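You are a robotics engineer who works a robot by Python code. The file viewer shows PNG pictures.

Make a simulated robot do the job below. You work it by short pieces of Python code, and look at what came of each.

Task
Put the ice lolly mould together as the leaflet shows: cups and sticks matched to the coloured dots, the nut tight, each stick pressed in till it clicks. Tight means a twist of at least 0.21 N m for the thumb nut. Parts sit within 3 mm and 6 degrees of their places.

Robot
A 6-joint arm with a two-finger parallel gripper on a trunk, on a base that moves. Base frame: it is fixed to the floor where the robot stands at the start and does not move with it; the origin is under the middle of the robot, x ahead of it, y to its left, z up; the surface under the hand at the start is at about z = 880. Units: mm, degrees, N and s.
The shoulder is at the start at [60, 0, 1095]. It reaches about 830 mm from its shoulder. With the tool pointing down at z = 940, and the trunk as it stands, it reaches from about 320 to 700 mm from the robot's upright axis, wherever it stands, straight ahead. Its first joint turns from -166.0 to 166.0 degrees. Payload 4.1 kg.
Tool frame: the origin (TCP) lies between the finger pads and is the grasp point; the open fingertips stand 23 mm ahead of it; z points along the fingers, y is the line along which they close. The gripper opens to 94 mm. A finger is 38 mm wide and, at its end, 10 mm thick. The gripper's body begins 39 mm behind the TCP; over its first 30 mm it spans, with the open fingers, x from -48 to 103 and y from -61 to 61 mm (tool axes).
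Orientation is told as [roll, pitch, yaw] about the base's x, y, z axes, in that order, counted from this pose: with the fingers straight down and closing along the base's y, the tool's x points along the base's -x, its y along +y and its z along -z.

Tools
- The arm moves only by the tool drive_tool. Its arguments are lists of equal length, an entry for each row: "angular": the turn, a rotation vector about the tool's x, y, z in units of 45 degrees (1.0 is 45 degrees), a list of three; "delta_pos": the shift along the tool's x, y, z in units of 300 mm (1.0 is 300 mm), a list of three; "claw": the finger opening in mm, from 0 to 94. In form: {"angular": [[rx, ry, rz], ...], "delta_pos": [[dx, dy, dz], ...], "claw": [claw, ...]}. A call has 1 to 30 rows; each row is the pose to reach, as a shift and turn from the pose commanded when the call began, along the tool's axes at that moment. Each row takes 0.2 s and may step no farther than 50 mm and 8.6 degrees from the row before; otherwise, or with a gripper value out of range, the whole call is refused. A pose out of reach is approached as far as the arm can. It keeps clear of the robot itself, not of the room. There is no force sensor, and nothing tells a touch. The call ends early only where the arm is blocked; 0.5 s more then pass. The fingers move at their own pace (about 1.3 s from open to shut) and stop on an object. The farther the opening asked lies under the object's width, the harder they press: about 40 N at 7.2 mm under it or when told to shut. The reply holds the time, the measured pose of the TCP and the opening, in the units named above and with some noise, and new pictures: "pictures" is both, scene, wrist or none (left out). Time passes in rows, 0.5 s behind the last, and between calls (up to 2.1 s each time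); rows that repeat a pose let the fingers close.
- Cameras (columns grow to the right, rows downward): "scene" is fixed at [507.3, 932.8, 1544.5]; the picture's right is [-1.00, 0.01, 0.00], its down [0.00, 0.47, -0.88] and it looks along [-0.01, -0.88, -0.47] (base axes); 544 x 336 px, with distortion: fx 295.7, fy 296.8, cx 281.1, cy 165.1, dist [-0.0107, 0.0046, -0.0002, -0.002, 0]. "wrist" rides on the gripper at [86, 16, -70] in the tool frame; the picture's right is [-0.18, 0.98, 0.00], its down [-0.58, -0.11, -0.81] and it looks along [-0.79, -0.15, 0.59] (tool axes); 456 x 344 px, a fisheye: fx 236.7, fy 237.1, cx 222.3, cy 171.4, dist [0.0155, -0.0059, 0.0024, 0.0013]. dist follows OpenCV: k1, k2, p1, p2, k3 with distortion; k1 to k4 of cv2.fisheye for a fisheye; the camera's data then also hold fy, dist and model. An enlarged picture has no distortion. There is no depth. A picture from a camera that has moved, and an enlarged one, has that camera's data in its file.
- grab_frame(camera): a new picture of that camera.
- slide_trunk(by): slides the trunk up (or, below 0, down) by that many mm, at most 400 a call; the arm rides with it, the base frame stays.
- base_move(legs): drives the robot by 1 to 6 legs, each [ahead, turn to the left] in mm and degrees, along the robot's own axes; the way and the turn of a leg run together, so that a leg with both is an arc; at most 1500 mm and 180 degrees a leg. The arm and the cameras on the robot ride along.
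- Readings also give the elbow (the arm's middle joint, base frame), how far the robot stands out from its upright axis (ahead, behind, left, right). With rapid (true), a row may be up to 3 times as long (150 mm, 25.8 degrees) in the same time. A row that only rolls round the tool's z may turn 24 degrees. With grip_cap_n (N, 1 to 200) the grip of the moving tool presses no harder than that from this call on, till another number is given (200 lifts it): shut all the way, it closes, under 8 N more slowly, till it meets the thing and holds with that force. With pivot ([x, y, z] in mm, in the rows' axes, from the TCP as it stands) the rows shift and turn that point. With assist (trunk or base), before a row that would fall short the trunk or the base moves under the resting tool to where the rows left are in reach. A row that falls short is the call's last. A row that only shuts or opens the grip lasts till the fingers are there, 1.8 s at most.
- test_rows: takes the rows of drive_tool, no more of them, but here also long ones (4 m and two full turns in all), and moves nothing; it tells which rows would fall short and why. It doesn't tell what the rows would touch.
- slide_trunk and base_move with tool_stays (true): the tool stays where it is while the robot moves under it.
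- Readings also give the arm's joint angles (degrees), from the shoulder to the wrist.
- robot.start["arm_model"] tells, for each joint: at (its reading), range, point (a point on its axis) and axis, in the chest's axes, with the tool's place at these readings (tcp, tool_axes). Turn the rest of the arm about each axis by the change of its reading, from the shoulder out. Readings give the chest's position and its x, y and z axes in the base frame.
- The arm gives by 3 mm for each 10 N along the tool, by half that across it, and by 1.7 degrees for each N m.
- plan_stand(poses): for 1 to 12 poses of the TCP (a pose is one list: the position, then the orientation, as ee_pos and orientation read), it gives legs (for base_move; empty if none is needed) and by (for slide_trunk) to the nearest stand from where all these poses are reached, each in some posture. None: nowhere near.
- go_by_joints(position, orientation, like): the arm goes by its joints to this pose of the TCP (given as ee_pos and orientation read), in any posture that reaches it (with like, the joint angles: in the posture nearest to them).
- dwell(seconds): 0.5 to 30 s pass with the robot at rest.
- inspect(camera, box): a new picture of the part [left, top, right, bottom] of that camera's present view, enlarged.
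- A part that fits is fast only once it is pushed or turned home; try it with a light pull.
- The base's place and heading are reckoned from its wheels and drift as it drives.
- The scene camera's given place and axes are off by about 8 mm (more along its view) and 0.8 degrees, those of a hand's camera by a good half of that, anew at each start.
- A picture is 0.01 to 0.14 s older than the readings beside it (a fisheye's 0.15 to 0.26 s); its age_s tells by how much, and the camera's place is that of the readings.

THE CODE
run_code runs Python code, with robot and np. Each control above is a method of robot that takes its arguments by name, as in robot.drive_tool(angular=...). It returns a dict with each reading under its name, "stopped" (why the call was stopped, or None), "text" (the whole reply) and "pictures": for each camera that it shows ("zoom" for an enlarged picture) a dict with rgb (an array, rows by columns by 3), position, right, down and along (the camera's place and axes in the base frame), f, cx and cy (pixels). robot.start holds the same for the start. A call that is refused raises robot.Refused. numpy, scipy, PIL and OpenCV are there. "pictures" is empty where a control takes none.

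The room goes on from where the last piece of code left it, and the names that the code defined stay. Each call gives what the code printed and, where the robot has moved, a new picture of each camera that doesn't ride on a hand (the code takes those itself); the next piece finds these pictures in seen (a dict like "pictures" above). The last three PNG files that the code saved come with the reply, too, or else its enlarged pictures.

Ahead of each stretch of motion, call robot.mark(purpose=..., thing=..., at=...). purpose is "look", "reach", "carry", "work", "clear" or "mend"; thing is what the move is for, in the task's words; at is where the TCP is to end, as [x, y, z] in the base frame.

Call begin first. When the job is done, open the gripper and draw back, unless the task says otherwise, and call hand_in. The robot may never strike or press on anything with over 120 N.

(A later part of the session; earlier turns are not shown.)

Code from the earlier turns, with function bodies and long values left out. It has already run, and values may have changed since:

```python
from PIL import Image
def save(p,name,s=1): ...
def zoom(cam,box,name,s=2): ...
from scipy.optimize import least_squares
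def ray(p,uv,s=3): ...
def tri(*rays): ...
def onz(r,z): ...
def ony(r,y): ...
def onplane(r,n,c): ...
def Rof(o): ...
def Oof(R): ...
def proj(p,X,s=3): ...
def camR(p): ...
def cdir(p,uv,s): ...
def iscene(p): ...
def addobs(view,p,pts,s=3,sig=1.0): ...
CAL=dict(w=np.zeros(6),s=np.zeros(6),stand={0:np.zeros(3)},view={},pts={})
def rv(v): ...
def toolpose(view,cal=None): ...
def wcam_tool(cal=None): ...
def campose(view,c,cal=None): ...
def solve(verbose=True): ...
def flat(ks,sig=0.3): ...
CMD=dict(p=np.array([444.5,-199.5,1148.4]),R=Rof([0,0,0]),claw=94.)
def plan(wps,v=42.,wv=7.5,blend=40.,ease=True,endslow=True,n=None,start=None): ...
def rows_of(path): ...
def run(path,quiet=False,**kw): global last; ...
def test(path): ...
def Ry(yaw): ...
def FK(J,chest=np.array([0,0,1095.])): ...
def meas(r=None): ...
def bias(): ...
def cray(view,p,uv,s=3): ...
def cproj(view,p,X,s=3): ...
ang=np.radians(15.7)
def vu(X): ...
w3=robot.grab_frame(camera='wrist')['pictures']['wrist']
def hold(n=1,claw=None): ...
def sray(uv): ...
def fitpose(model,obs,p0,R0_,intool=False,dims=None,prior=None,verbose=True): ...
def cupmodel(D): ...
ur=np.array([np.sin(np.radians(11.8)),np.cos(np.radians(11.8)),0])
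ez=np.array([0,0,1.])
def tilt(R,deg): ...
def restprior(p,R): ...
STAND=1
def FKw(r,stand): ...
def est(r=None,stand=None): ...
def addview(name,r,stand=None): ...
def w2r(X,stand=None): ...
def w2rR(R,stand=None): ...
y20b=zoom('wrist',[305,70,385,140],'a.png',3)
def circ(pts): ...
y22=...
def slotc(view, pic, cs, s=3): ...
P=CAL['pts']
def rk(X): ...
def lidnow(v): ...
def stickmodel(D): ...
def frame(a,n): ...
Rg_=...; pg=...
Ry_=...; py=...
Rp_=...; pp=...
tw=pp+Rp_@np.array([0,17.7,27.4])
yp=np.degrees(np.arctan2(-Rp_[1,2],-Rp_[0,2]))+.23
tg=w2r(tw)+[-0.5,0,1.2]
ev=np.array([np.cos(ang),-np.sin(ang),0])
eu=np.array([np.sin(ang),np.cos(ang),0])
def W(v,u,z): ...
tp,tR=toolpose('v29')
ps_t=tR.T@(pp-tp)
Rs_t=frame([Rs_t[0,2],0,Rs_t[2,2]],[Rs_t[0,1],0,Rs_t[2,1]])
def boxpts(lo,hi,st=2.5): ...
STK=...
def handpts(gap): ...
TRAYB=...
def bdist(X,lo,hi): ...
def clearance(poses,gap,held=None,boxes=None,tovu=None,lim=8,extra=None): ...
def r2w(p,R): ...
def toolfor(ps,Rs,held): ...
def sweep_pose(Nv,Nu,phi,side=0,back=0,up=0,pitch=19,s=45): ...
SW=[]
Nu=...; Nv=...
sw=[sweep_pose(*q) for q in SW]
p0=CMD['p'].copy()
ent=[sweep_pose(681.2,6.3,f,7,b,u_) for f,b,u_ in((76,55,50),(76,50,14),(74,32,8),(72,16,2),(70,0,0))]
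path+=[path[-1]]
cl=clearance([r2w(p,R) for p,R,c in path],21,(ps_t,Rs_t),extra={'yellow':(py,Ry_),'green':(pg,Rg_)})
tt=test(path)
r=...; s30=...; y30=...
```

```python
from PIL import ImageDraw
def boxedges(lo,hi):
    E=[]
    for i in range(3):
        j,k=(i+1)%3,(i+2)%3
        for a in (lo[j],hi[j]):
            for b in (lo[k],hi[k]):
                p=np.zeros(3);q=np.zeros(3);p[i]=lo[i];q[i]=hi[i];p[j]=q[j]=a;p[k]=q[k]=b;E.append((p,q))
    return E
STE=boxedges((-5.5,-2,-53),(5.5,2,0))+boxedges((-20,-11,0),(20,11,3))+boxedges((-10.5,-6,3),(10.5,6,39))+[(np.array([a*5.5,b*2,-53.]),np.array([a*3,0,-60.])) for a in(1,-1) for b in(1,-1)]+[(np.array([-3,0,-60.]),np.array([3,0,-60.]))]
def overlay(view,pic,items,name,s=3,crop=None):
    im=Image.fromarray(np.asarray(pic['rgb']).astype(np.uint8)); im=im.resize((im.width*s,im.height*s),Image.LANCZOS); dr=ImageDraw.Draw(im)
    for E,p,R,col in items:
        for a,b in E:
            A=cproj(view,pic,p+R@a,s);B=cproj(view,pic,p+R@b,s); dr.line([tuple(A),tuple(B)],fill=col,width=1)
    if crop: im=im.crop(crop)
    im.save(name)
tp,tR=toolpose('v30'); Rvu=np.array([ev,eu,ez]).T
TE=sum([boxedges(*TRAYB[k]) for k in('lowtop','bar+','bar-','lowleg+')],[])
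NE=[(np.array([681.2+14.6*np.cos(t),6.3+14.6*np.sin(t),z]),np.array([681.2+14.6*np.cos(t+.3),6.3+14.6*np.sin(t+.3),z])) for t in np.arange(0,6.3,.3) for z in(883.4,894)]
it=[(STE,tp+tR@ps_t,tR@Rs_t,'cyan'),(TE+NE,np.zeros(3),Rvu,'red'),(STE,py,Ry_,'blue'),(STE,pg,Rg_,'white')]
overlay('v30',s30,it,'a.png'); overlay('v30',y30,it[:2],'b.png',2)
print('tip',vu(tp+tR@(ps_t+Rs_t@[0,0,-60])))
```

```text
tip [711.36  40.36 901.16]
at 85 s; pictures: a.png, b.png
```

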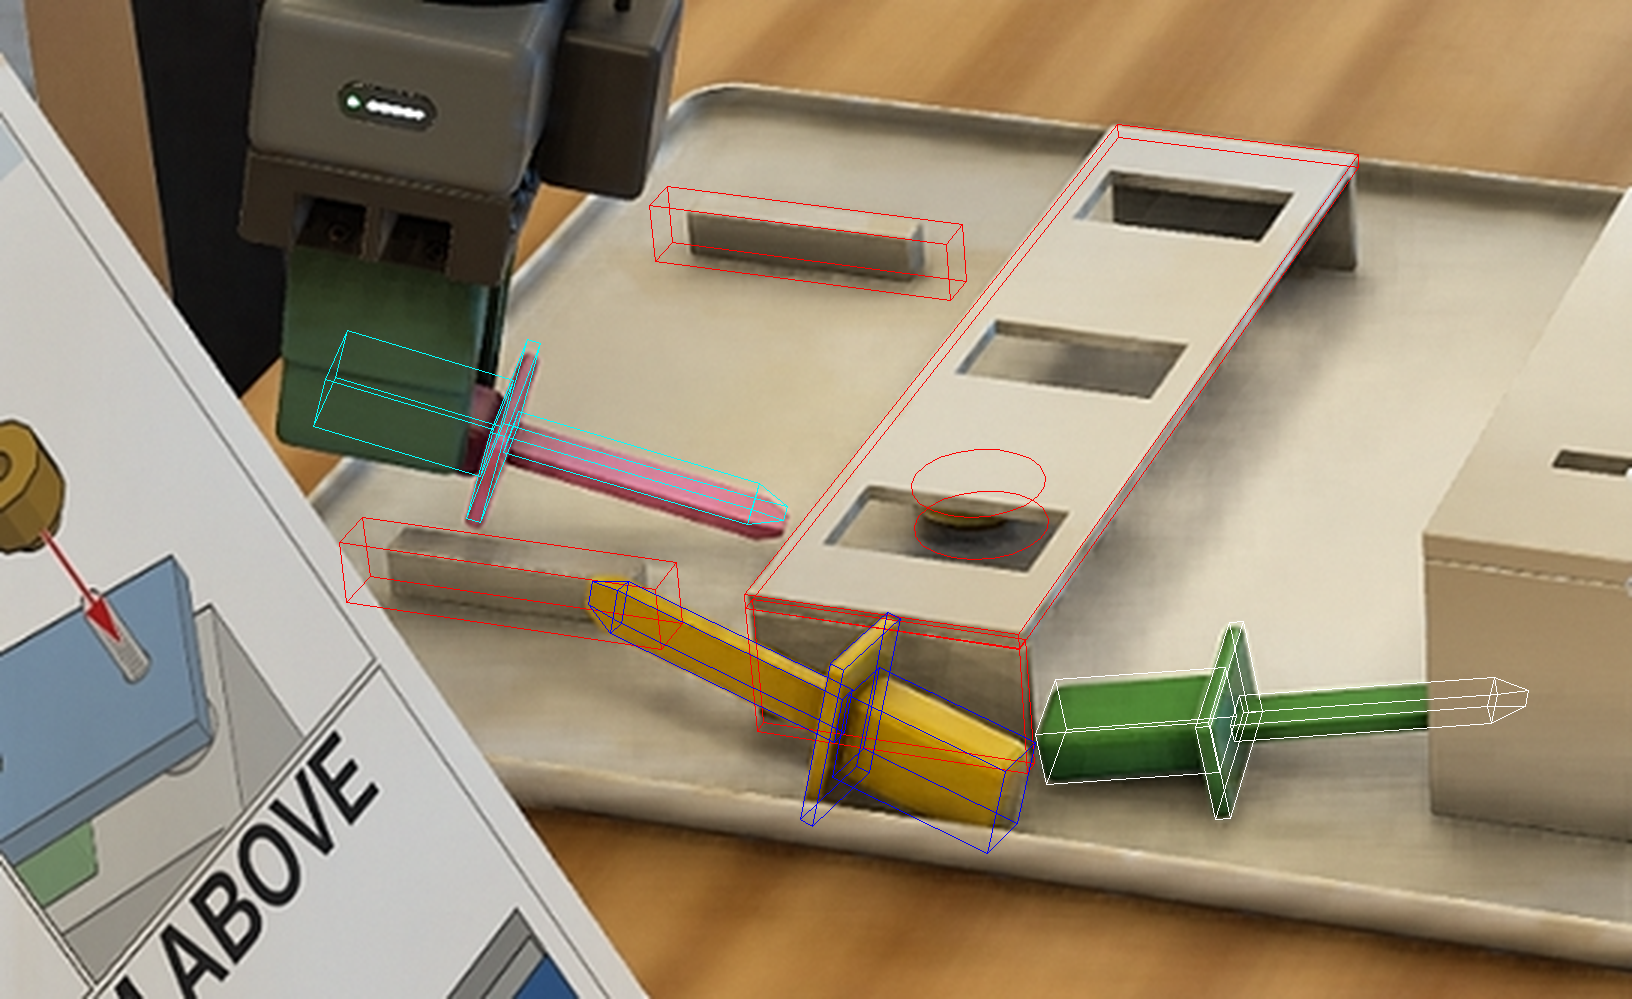

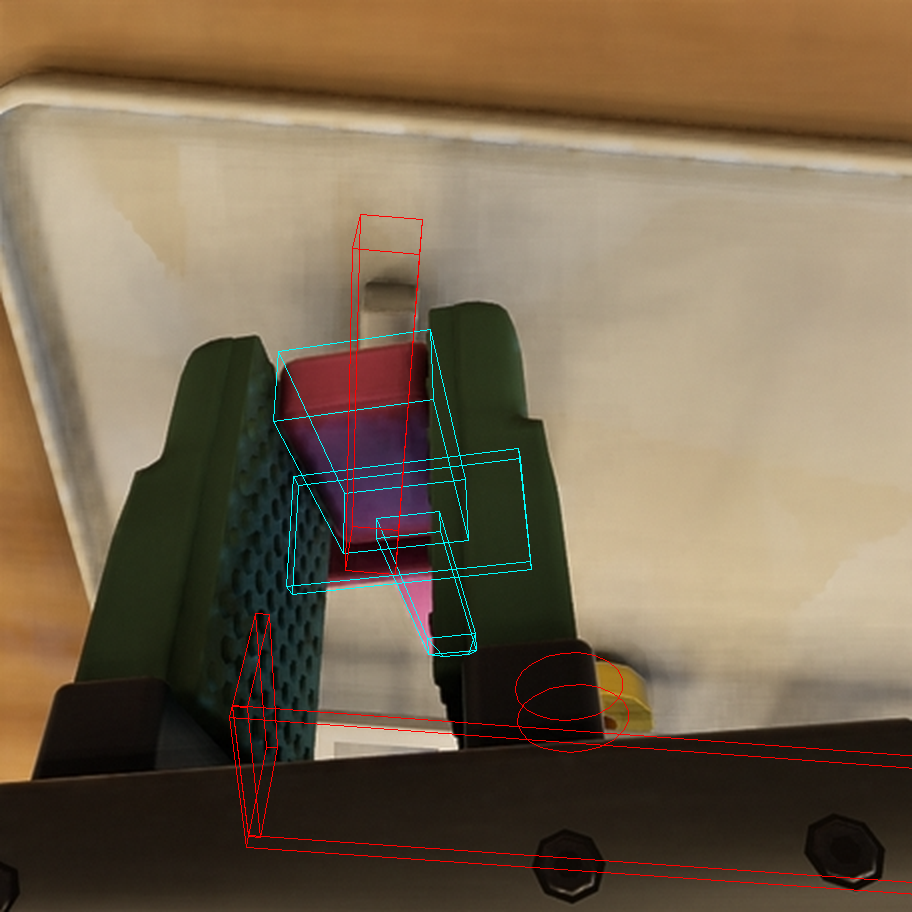

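```python
y30b=zoom('wrist',[255,185,305,230],'a.png',2)
s30b=zoom('scene',[238,170,260,186],'b.png',2)
save(y22,'c.png',3)
```

```text
at 85 s; pictures: a.png, b.png, c.png
```

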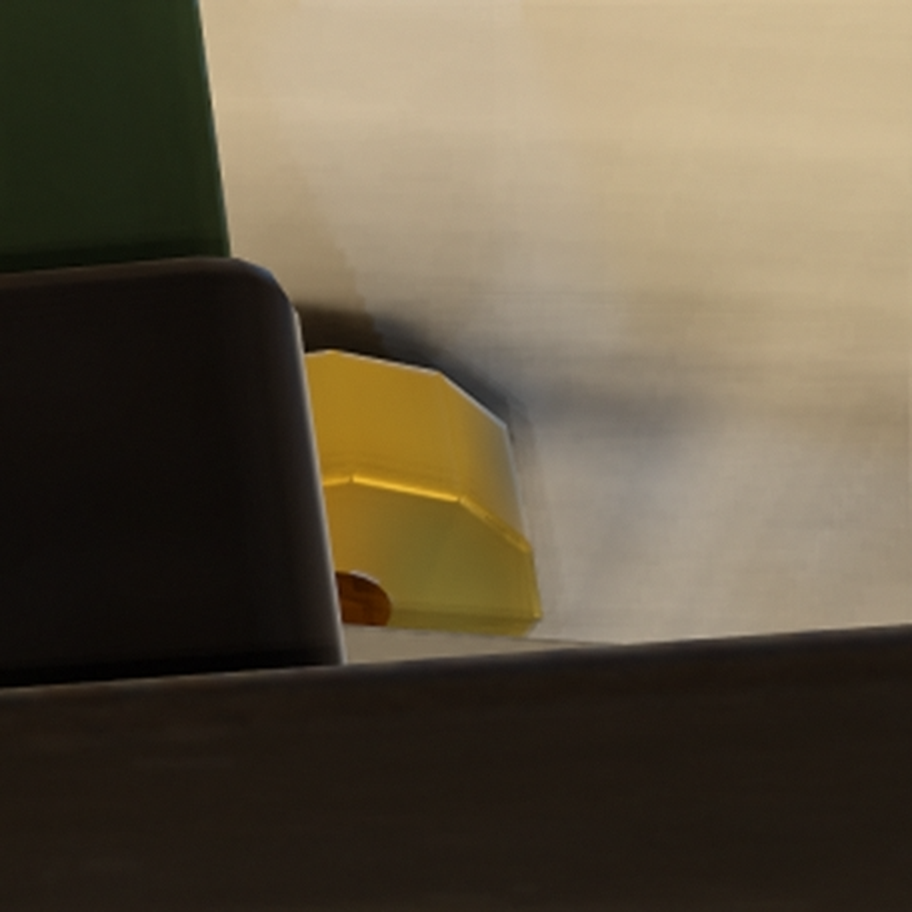

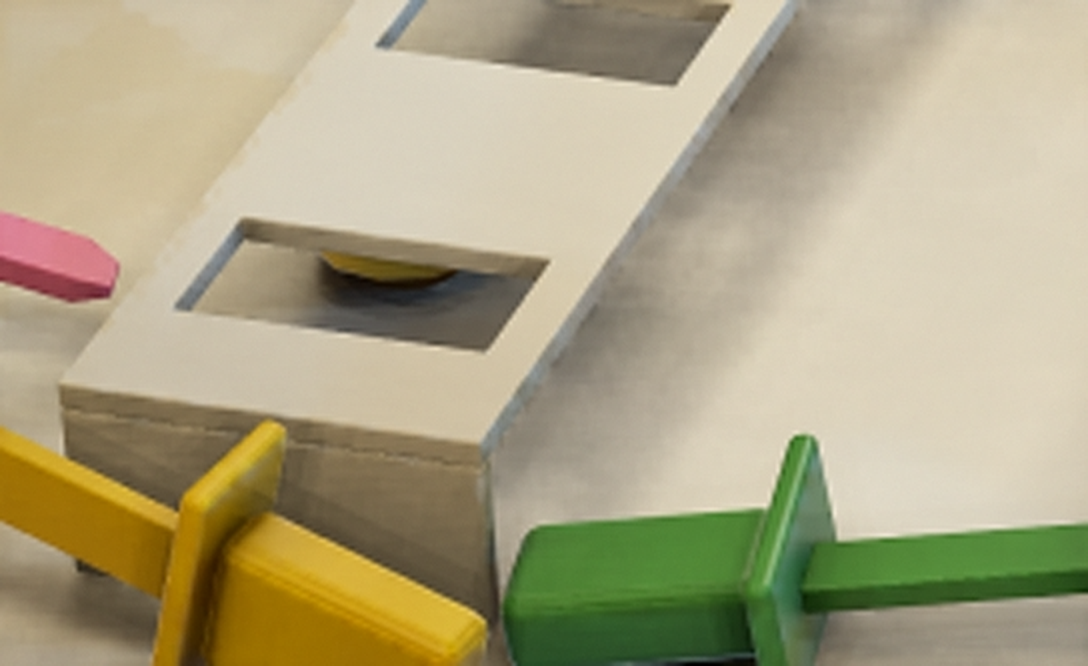

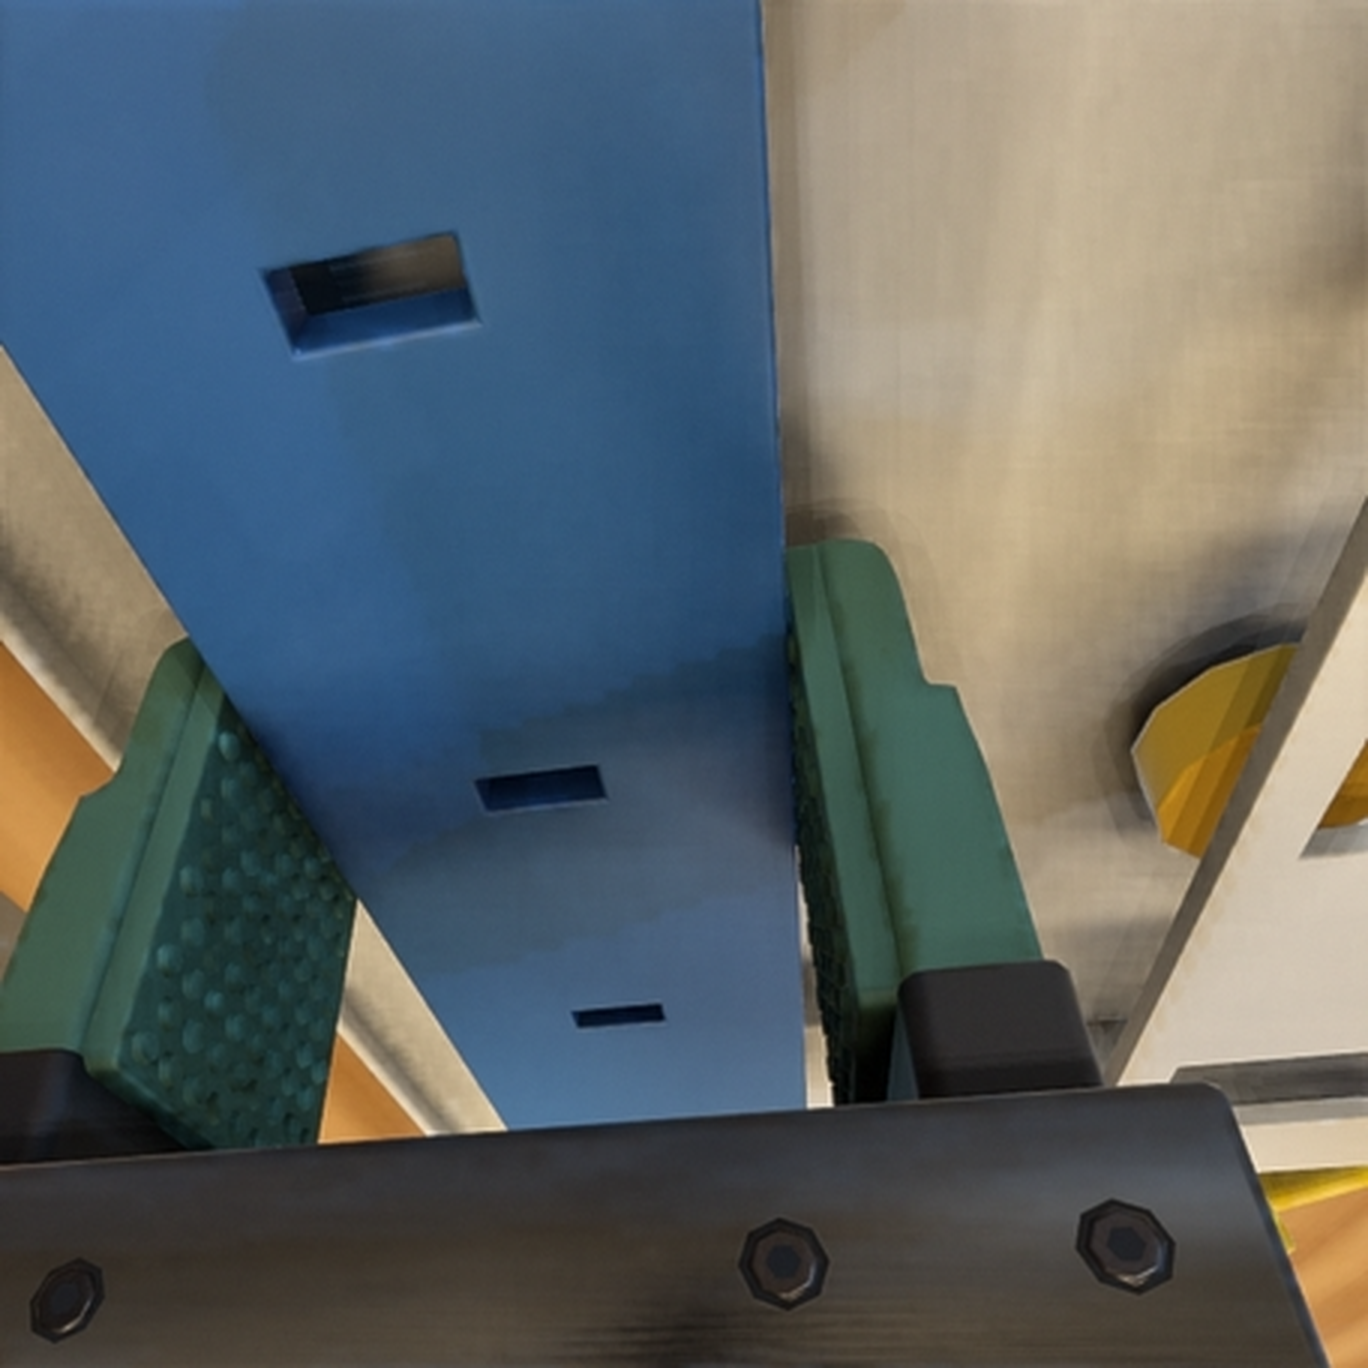

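```python
NT=[('v20',y20b,3,[(736,686),(828,748),(833,852),(303,853),(252,965),(274,1057)]),('v30',y30b,2,[(353,478),(462,500),(530,549),(541,618)]),('v22',y22,3,[(1177,770),(1155,810),(1163,843)]),('v3',w3,2,[])]
NB=[('v20',y20b,3,[(364,630),(248,738),(202,848),(755,625)]),('v30',y30b,2,[(330,350),(439,371),(506,425)]),('v22',y22,3,[(1220,665),(1156,708),(1131,752)]),('v30',s30b,2,[(335,272),(375,282)])]
def nres(x):
    out=[]
    for L,z in((NT,x[3]),(NB,x[4])):
        for v,pic,s,us in L:
            for u in us: out.append(np.linalg.norm(vu(onz(cray(v,pic,u,s),z))[:2]-x[:2])-x[2])
    return out
sol=least_squares(nres,[684,0,14,898,887]); print(sol.x,np.array(nres(sol.x)))
print([np.degrees(np.arctan2(*(vu(onz(cray('v20',y20b,u),sol.x[3]))[:2]-sol.x[:2])[::-1]))%30 for u in NT[0][3]])
print('hub',[vu(onz(cray('v30',s30b,u,2),883.4)) for u in [(385,284),(410,287),(440,282)]])
print('hole',vu(onz(cray('v30',y30b,(391,610),2),sol.x[3])),vu(onz(cray('v20',y20b,(629,885)),sol.x[3])))
```

```text
[683.95   1.65  14.27 898.37 888.55] [-0.38 -0.29 -0.24 -0.33 -0.43 -0.18  0.34  0.81  1.1   0.82 -0.55 -0.58  0.08 -0.23 -0.35 -0.35 -0.09  0.71  1.22  1.22 -1.46 -1.14 -0.68  0.43
  0.58]
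[np.float64(4.569812230060663), np.float64(4.368129979827927), np.float64(4.248277044035973), np.float64(4.166328791565892), np.float64(4.721568558381449), np.float64(5.70024243591903)]
hub [array([684.72,   8.58, 883.4 ]), array([680.97,   8.43, 883.4 ]), array([677.36,   6.02, 883.4 ])]
hole [685.83  -3.76 898.37] [679.57   0.89 898.37]
at 85 s; pictures: none, as the robot has not moved
```

```python
SW=[]; Nv,Nu=684.,1.
while Nv<726:
    phi=float(np.interp(Nv,[684,692,700,708],[63,55,47,40])); SW.append((Nv,Nu,phi)); Nv+=4.*np.cos(np.radians(phi)); Nu-=4.*np.sin(np.radians(phi))
ent=[sweep_pose(684,1,f,7,b,u_) for f,b,u_ in((74,32,9.5),(71,14,3.5),(67,0,2.2))]
sw=[sweep_pose(*q,up=2.2) for q in SW]
print(SW[-1],clearance(ent+sw,21,(ps_t,Rs_t),extra={'yellow':(py,Ry_)}))
cor=np.array([-1.0,0.5,0])
path=plan([(w2r(p)+cor,w2rR(R),15) for p,R in ent+sw[::3]+sw[-1:]],v=8,wv=3,blend=4); path+=[path[-1]]
print(len(path),test(path))
robot.mark(purpose='work',thing='thumb nut, swept out from under the stand',at=path[-1][0].tolist())
r=run(path); addview('v31',r); print(est()[0],path[-1][0])
w31=robot.grab_frame(camera='wrist')['pictures']['wrist']; save(w31,'a.png',2)
y31=zoom('wrist',[180,100,340,240],'b.png',2)
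s31=zoom('scene',[208,150,265,200],'c.png',3)
```

```text
(np.float64(722.9599120523764), np.float64(-43.81100661342016), 40.0) {('blade', 'floor'): (3.9, 2), ('flange', 'bar+'): (3.5, 1), ('blade', 'lowtop'): (4.8, 2), ('blade', 'table'): (7.3, 2), ('flange', 'lowtop'): (4.2, 3)}
21 every row is in reach
t 88.8 pos [724.9, -182.4, 937.0] ori [-0.2, 12.1, -145.7] gap 20.9 err [1.61 1.12 1.37] [ 0.12  0.17 -0.18] J [3.1, 61.7, 0.0, 61.0, 12.6, 50.6, 120.5] stopped None
[ 724.98 -182.75  936.83] [ 723.29 -183.52  935.63]
at 89 s; pictures: scene, a.png, b.png, c.png
```

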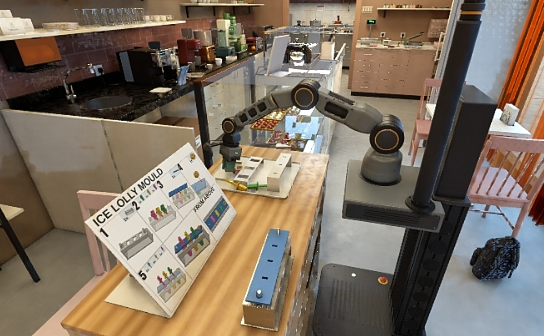

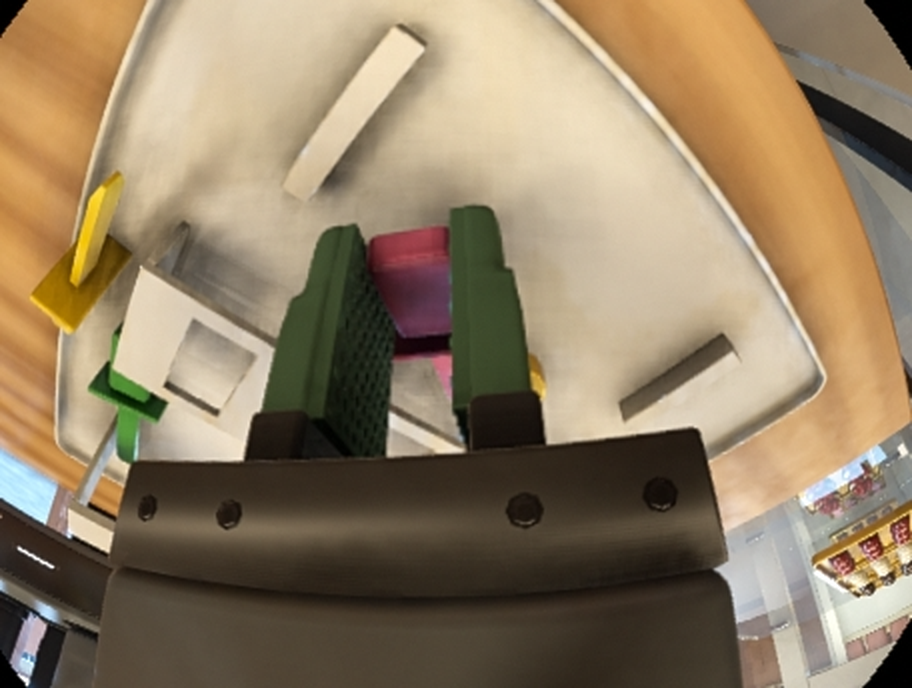

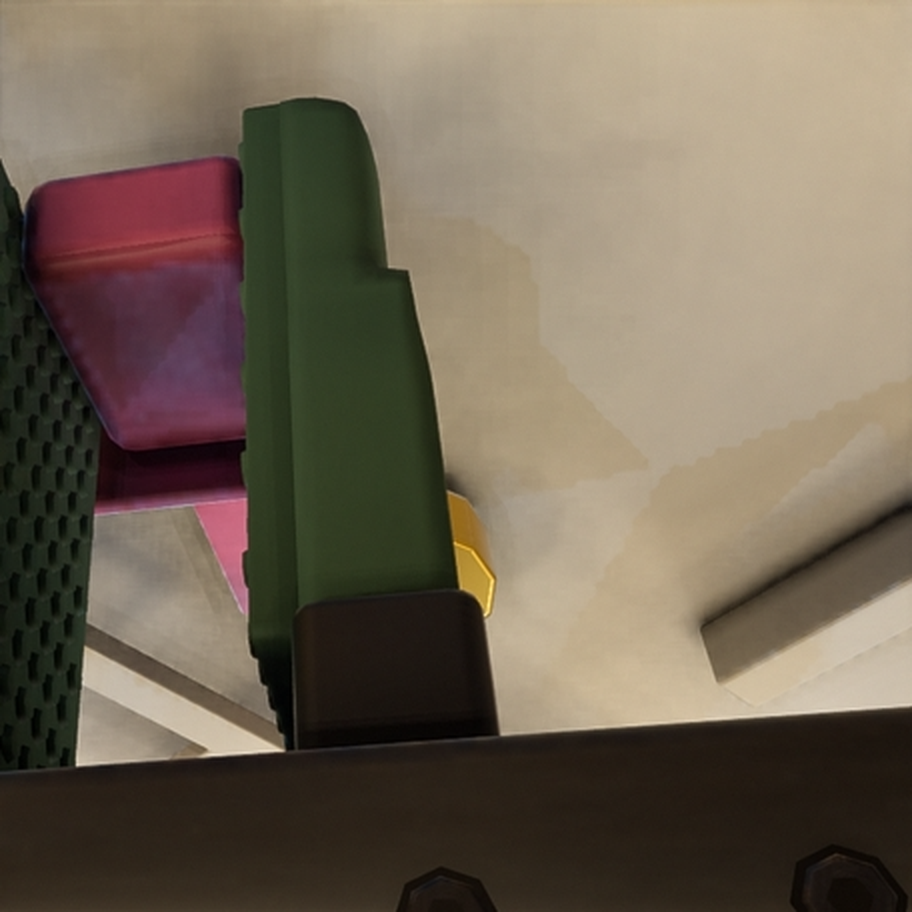

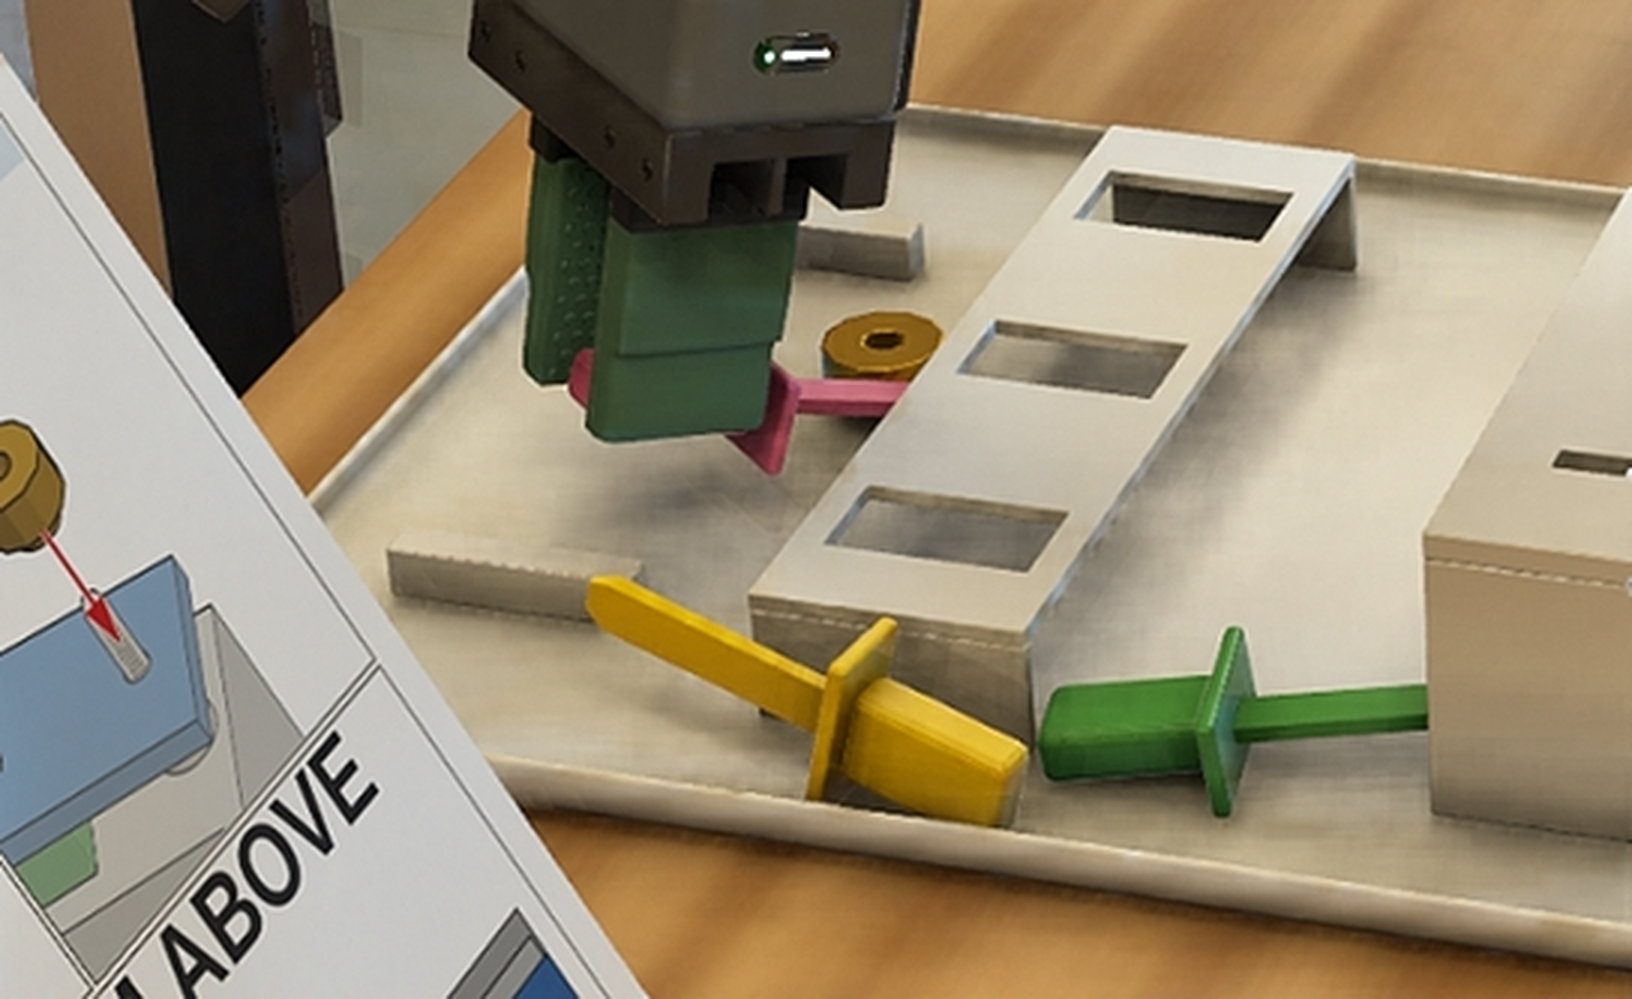

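```python
nutw=onz(cray('v31',s31,(883,340)),898.4); print(nutw,vu(nutw))
b1=sweep_pose(SW[-1][0],SW[-1][1],40,3,20,14); b2=sweep_pose(SW[-1][0],SW[-1][1],36,3,34,70)
pl=W(535,220,880+11+1.5); Rl=frame(ur,ez); lay=toolfor(pl,Rl,(ps_t,Rs_t)); print(lay[0],Oof(lay[1]))
path=plan([(w2r(b1[0]),w2rR(b1[1]),15),(w2r(b2[0]),w2rR(b2[1]),15),(w2r(lay[0])+[0,0,85],w2rR(lay[1]),15),(w2r(lay[0])+[0,0,6],w2rR(lay[1]),15)],v=36,blend=25); path+=[path[-1]]
cl=clearance([r2w(p,R) for p,R,c in path],21,(ps_t,Rs_t),extra={'yellow':(py,Ry_),'green':(pg,Rg_)}); tt=test(path); print(len(path),tt,cl)
if tt.startswith('every') and min([v[0] for v in cl.values()]+[9])>3:
    robot.mark(purpose='carry',thing='pink stick, laid aside',at=w2r(lay[0]).tolist())
    r=run(path); addview('v32',r); print(est()[0],path[-1][0])
    s32=zoom('scene',[235,175,305,235],'a.png',2)
    s32b=zoom('scene',[225,150,265,180],'b.png',2)
```

```text
[ 684.32 -234.79  898.4 ] [722.32 -40.85 898.4 ]
[580.35  94.7  912.67] [   0.     -6.83 -101.8 ]
16 every row is in reach {('flange', 'table'): (7.5, 14)}
t 92.4 pos [580.4, 92.9, 918.1] ori [-0.1, -6.7, -101.7] gap 20.9 err [ 1.53 -3.16 -0.57] [ 0.14  0.07 -0.14] J [-31.3, 44.6, 0.0, 98.4, -9.1, 40.7, 125.5] stopped None
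[579.88  92.8  918.65] [578.87  96.06 918.67]
at 92 s; pictures: scene, a.png, b.png
```

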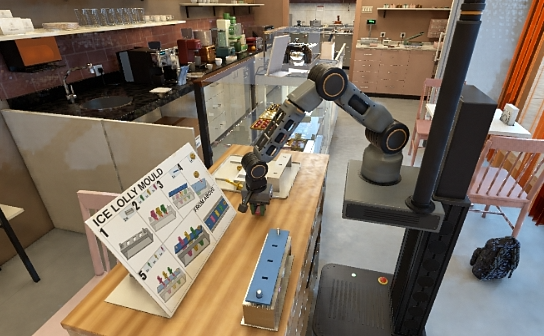

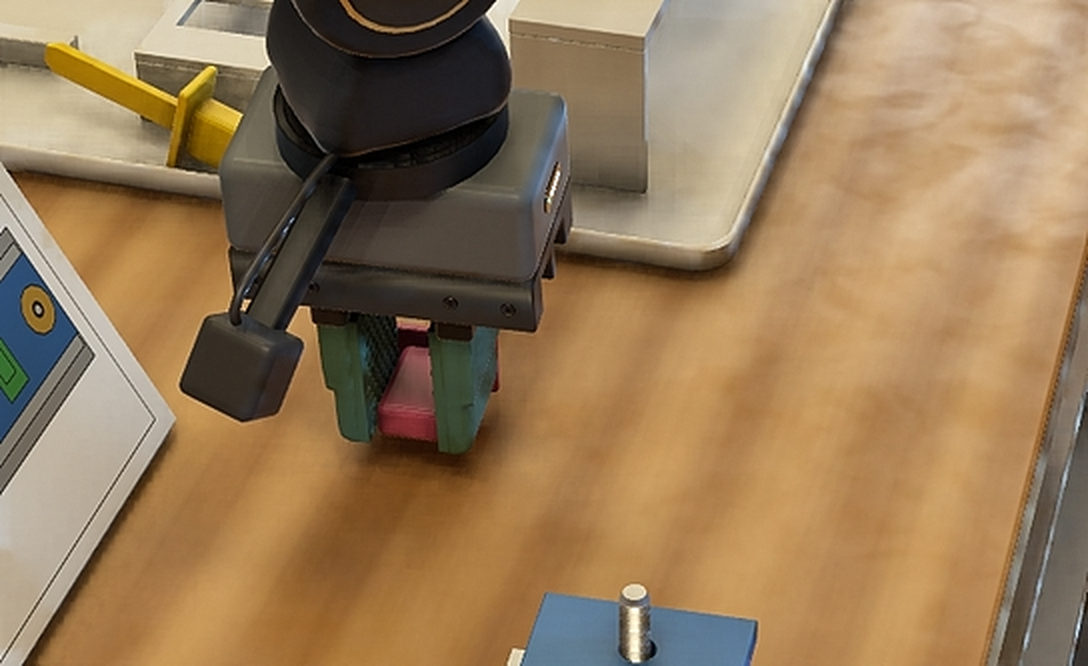

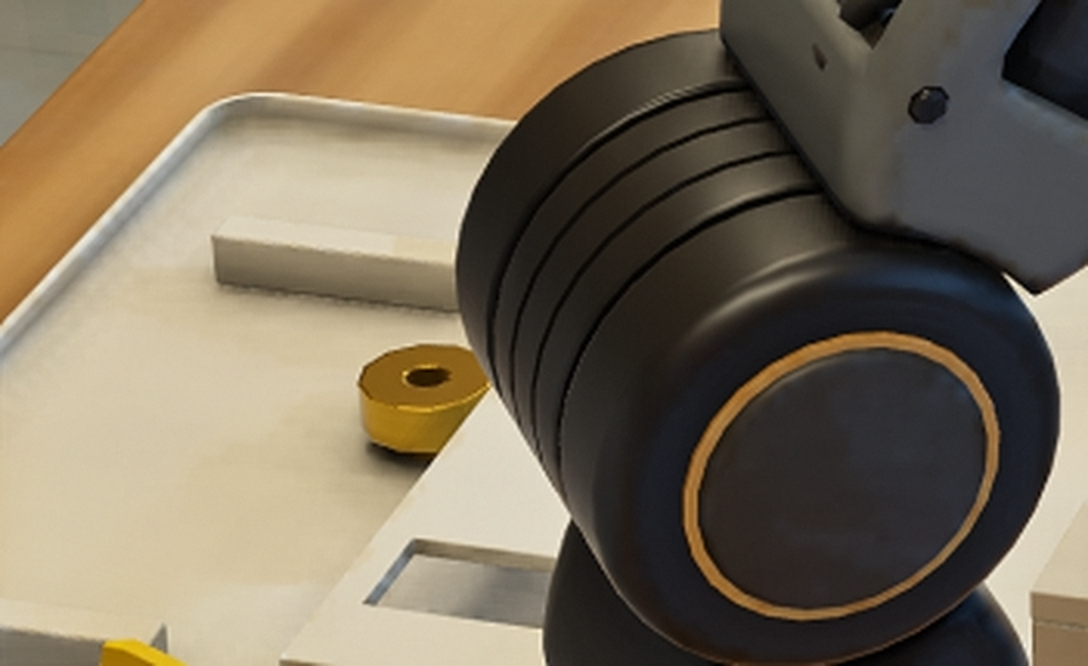

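```python
p0=CMD['p']-[0,0,5.5]; R_=CMD['R']
r=run([(p0,R_,15),(p0,R_,36),(p0,R_,36)])
nutw=onz(cray('v32',s32b,(427,377),2),898.4); print(nutw,vu(nutw)); tg=w2r(nutw)
path=plan([(p0+[0,0,45],R_,38),([650,-130,1010],Ry(-40),44),([tg[0],tg[1],975],Ry(-15.5),44),([tg[0],tg[1],945],Ry(-15.5),44)],v=44,blend=25,wv=8.2); path+=[path[-1]]
cl=clearance([r2w(p,R) for p,R,c in path],44,extra={'yellow':(py,Ry_),'green':(pg,Rg_)}); tt=test(path); print(len(path),tt,cl)
robot.mark(purpose='reach',thing='thumb nut',at=[tg[0],tg[1],910.5])
r=run(path); addview('v33',r); print(est()[0],path[-1][0])
y33=zoom('wrist',[140,40,310,200],'a.png',3)
s33=zoom('scene',[235,175,305,235],'b.png',3)
```

```text
t 93.5 pos [579.7, 94.5, 914.7] ori [-0.1, -6.7, -101.7] gap 36.0 err [ 0.83 -1.56  1.53] [ 0.14  0.07 -0.14] J [-31.3, 45.3, 0.0, 98.0, -9.2, 40.4, 125.6] stopped None
[ 684.69 -235.12  898.4 ] [722.77 -41.07 898.4 ]
15 every row is in reach {}
t 96.8 pos [685.3, -234.9, 945.4] ori [0.0, 0.0, -15.7] gap 43.9 err [ 0.79 -1.55  0.4 ] [ 0.   0.  -0.2] J [6.2, 60.7, 0.0, 60.5, 0.0, 58.8, -5.2] stopped None
[ 685.56 -235.34  945.65] [ 684.51 -233.35  945.  ]
at 97 s; pictures: scene, a.png, b.png
```

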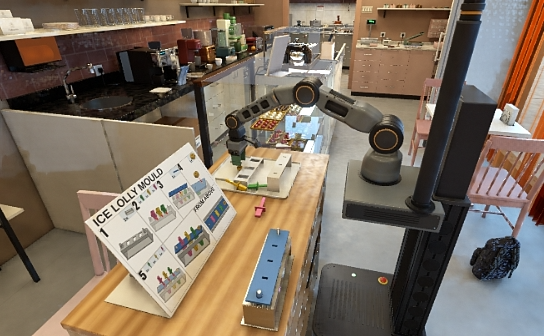

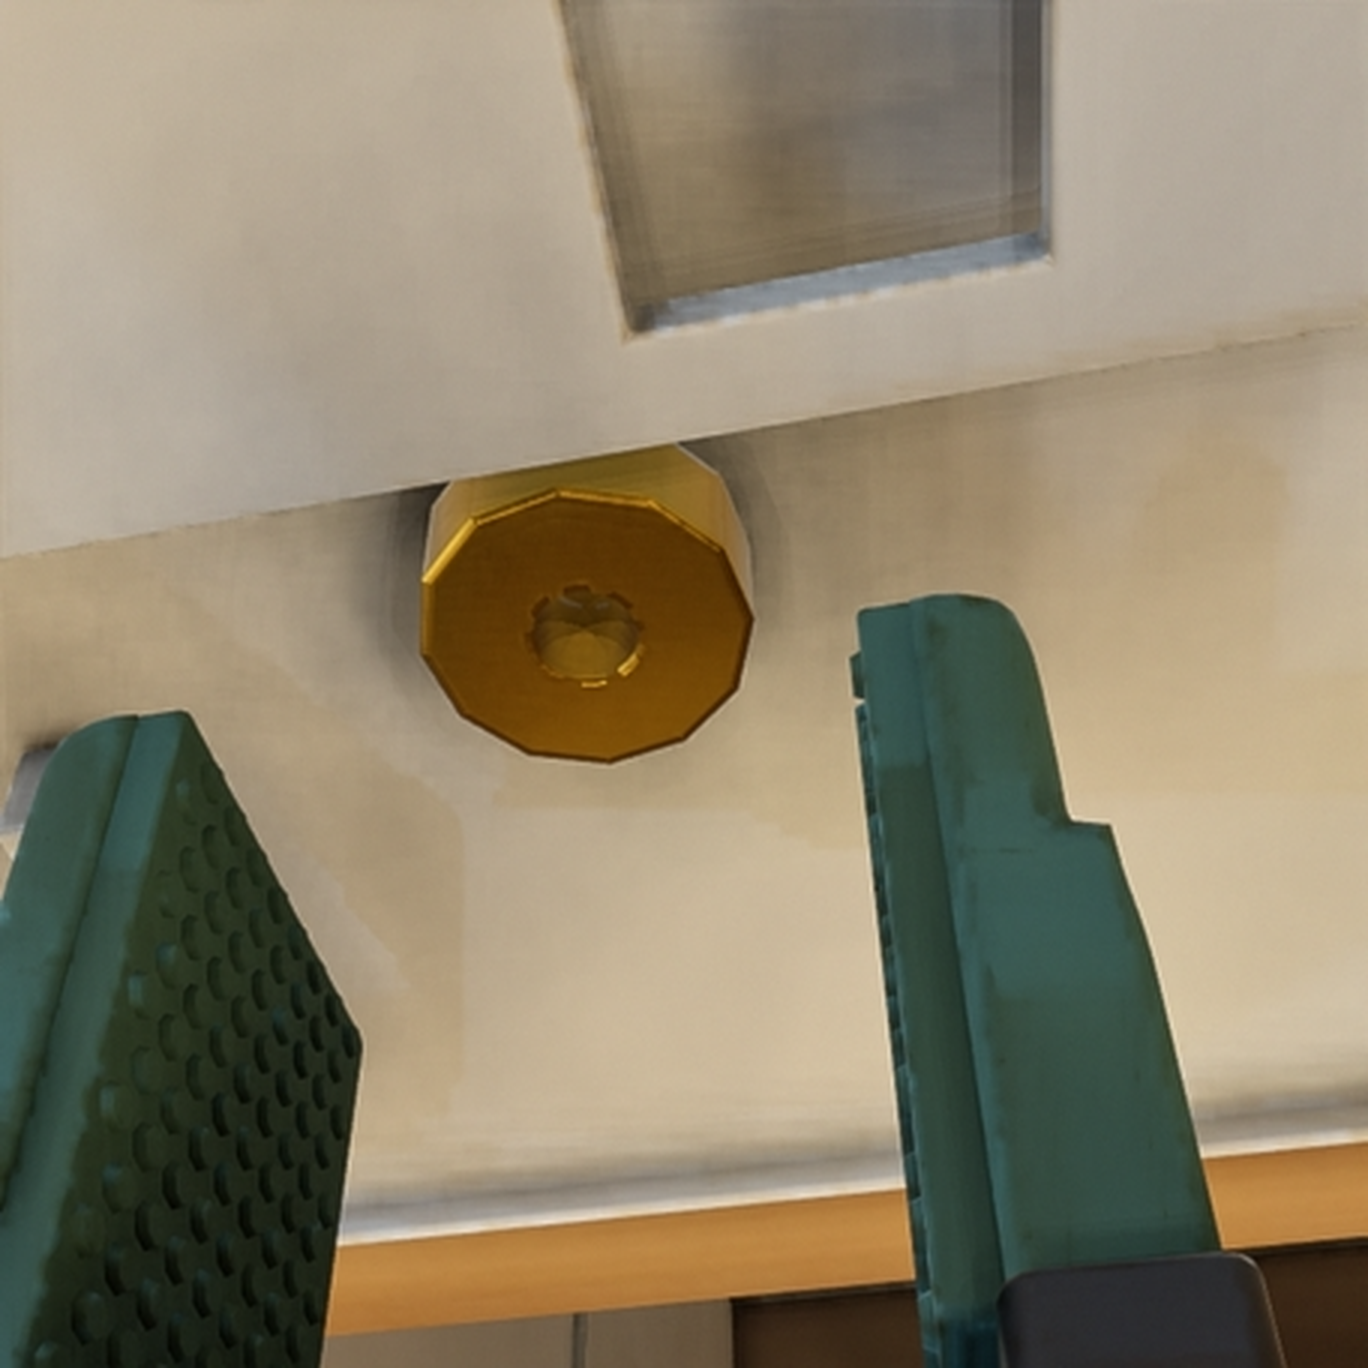

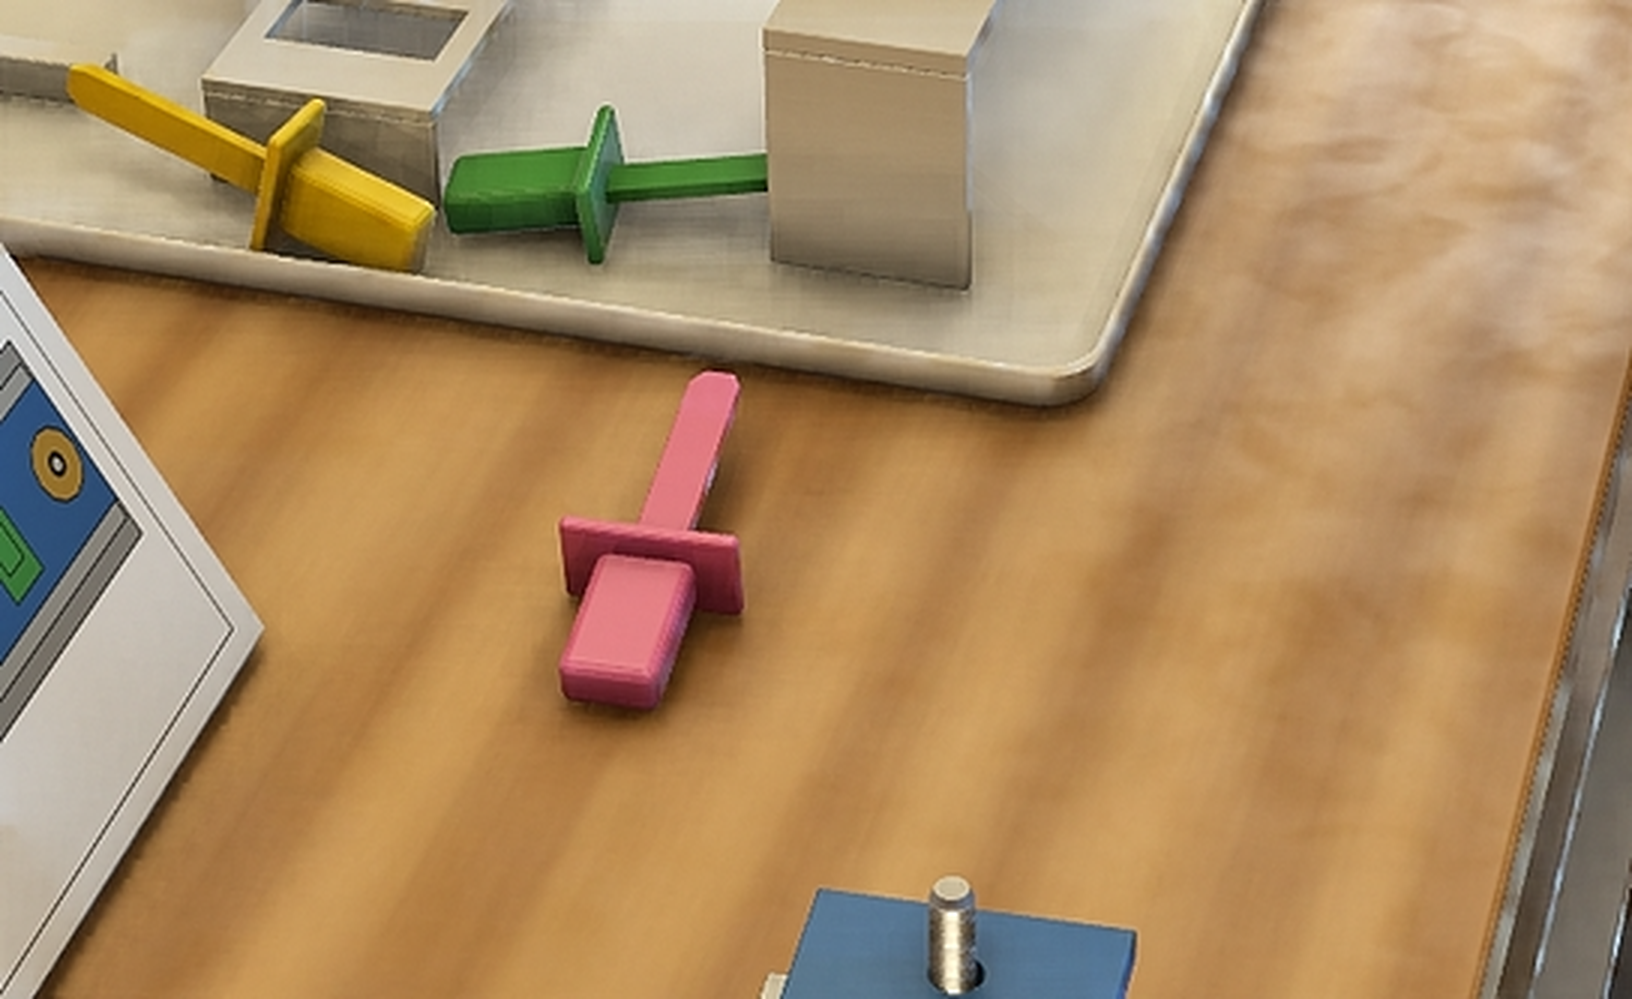

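```python
NC=[(556,489),(651,498),(722,547),(754,615),(740,686),(687,741),(611,764),(529,755),(460,715),(420,652),(421,582),(471,517)]
for z in (897.4,898.4,899.4):
    X=np.array([onz(cray('v33',y33,u),z) for u in NC]); c,Rr=circ(X); print(z,c,Rr,onz(cray('v32',s32b,(427,377),2),z)[:2])
X=np.array([onz(cray('v33',y33,u),898.4) for u in NC]); c,Rr=circ(X); an=np.degrees(np.arctan2(*(X[:,:2]-c).T[::-1])); print(an%30)
print('bridge',[onz(cray('v33',y33,u),913.2)-P[k] for k,u in (('H2+-',(625,342)),('H2++',(1056,262)))], 'tool',toolpose('v33')[0])
```

```text
897.4 [ 685.53 -236.92] 14.227635955821357 [ 684.96 -236.94]
898.4 [ 684.85 -236.53] 14.101772727709406 [ 684.69 -235.12]
899.4 [ 684.18 -236.14] 13.975909499564931 [ 684.42 -233.31]
[11.27 11.04 11.89 12.89 12.5  11.31 11.19 10.6  10.23 10.17 11.51 10.78]
bridge [array([ 0.06, -1.24, -0.  ]), array([ 0.17, -0.14, -0.03])] tool [ 685.73 -237.12  945.65]
at 97 s; pictures: none, as the robot has not moved
```

```python
tg=CMD['p']+[0,0,0]; tg[2]=910.3
path=plan([(tg,Ry(-8.5),38)],v=14); path+=[path[-1]]
print(clearance([r2w(p+[1,-1.5,0],R) for p,R,c in path],40))
r=run(path); addview('v34',r); print(est()[0],w2r([685.4,-236.8,910.5]))
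y34=zoom('wrist',[140,70,300,220],'a.png',2)
if abs(est()[0]-w2r([685.4,-236.8,910.5])).max()<2.2:
    r=run(hold(2,23)); addview('v35',r)
    y35=zoom('wrist',[150,90,280,210],'b.png',3)
```

```text
{('finger', 'lowtop'): (3.4, 4), ('finger', 'floor'): (3.9, 3), ('finger', 'table'): (7.3, 3)}
t 98.8 pos [686.4, -232.0, 910.4] ori [0.0, 0.1, -8.3] gap 37.8 err [1.89 1.35 0.1 ] [0.01 0.1  0.2 ] J [6.0, 64.4, 0.0, 59.9, 0.0, 55.9, -12.3] stopped None
[ 685.53 -232.67  910.44] [ 685.22 -235.02  910.5 ]
at 99 s; pictures: scene, a.png
```

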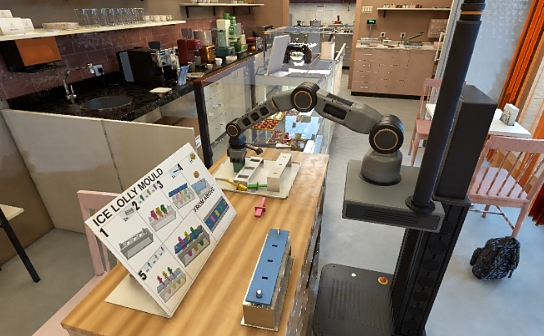

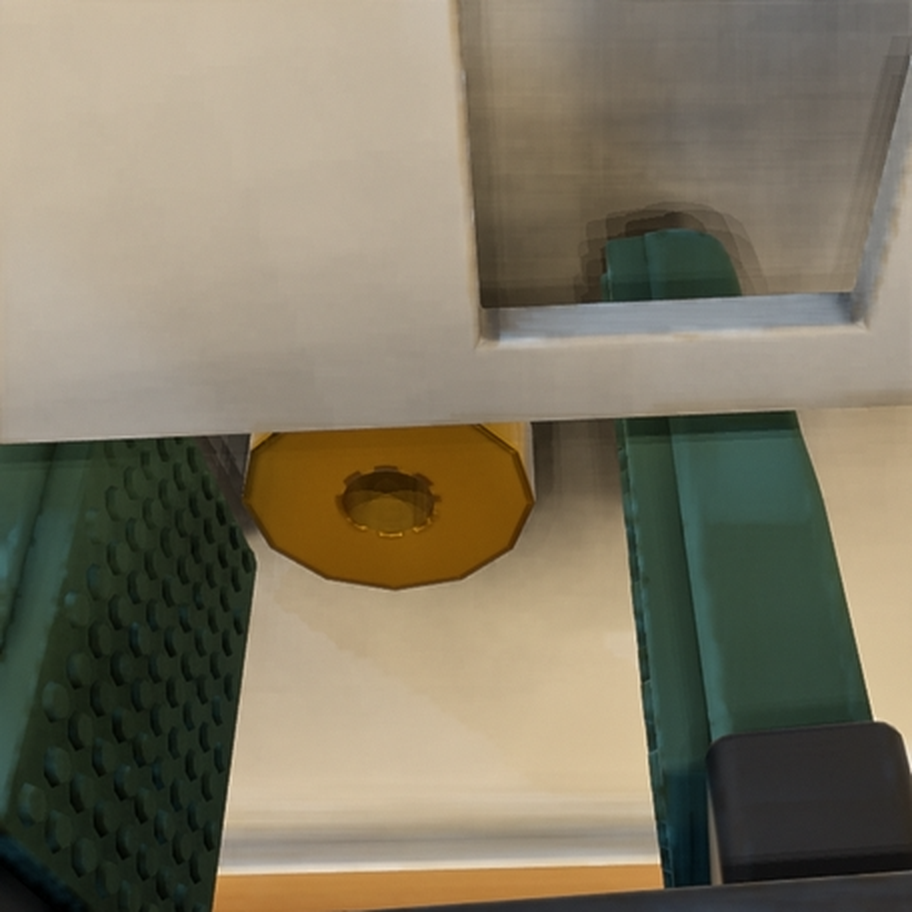

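```python
r=run(hold(2,22)); addview('v35',r)
y35=zoom('wrist',[160,100,270,200],'a.png',3)
```

```text
t 99.9 pos [686.5, -232.0, 910.4] ori [0.0, 0.1, -8.3] gap 25.3 err [1.99 1.35 0.1 ] [0.01 0.1  0.2 ] J [6.0, 64.4, 0.0, 59.8, 0.0, 55.9, -12.3] stopped None
at 100 s; pictures: scene, a.png
```

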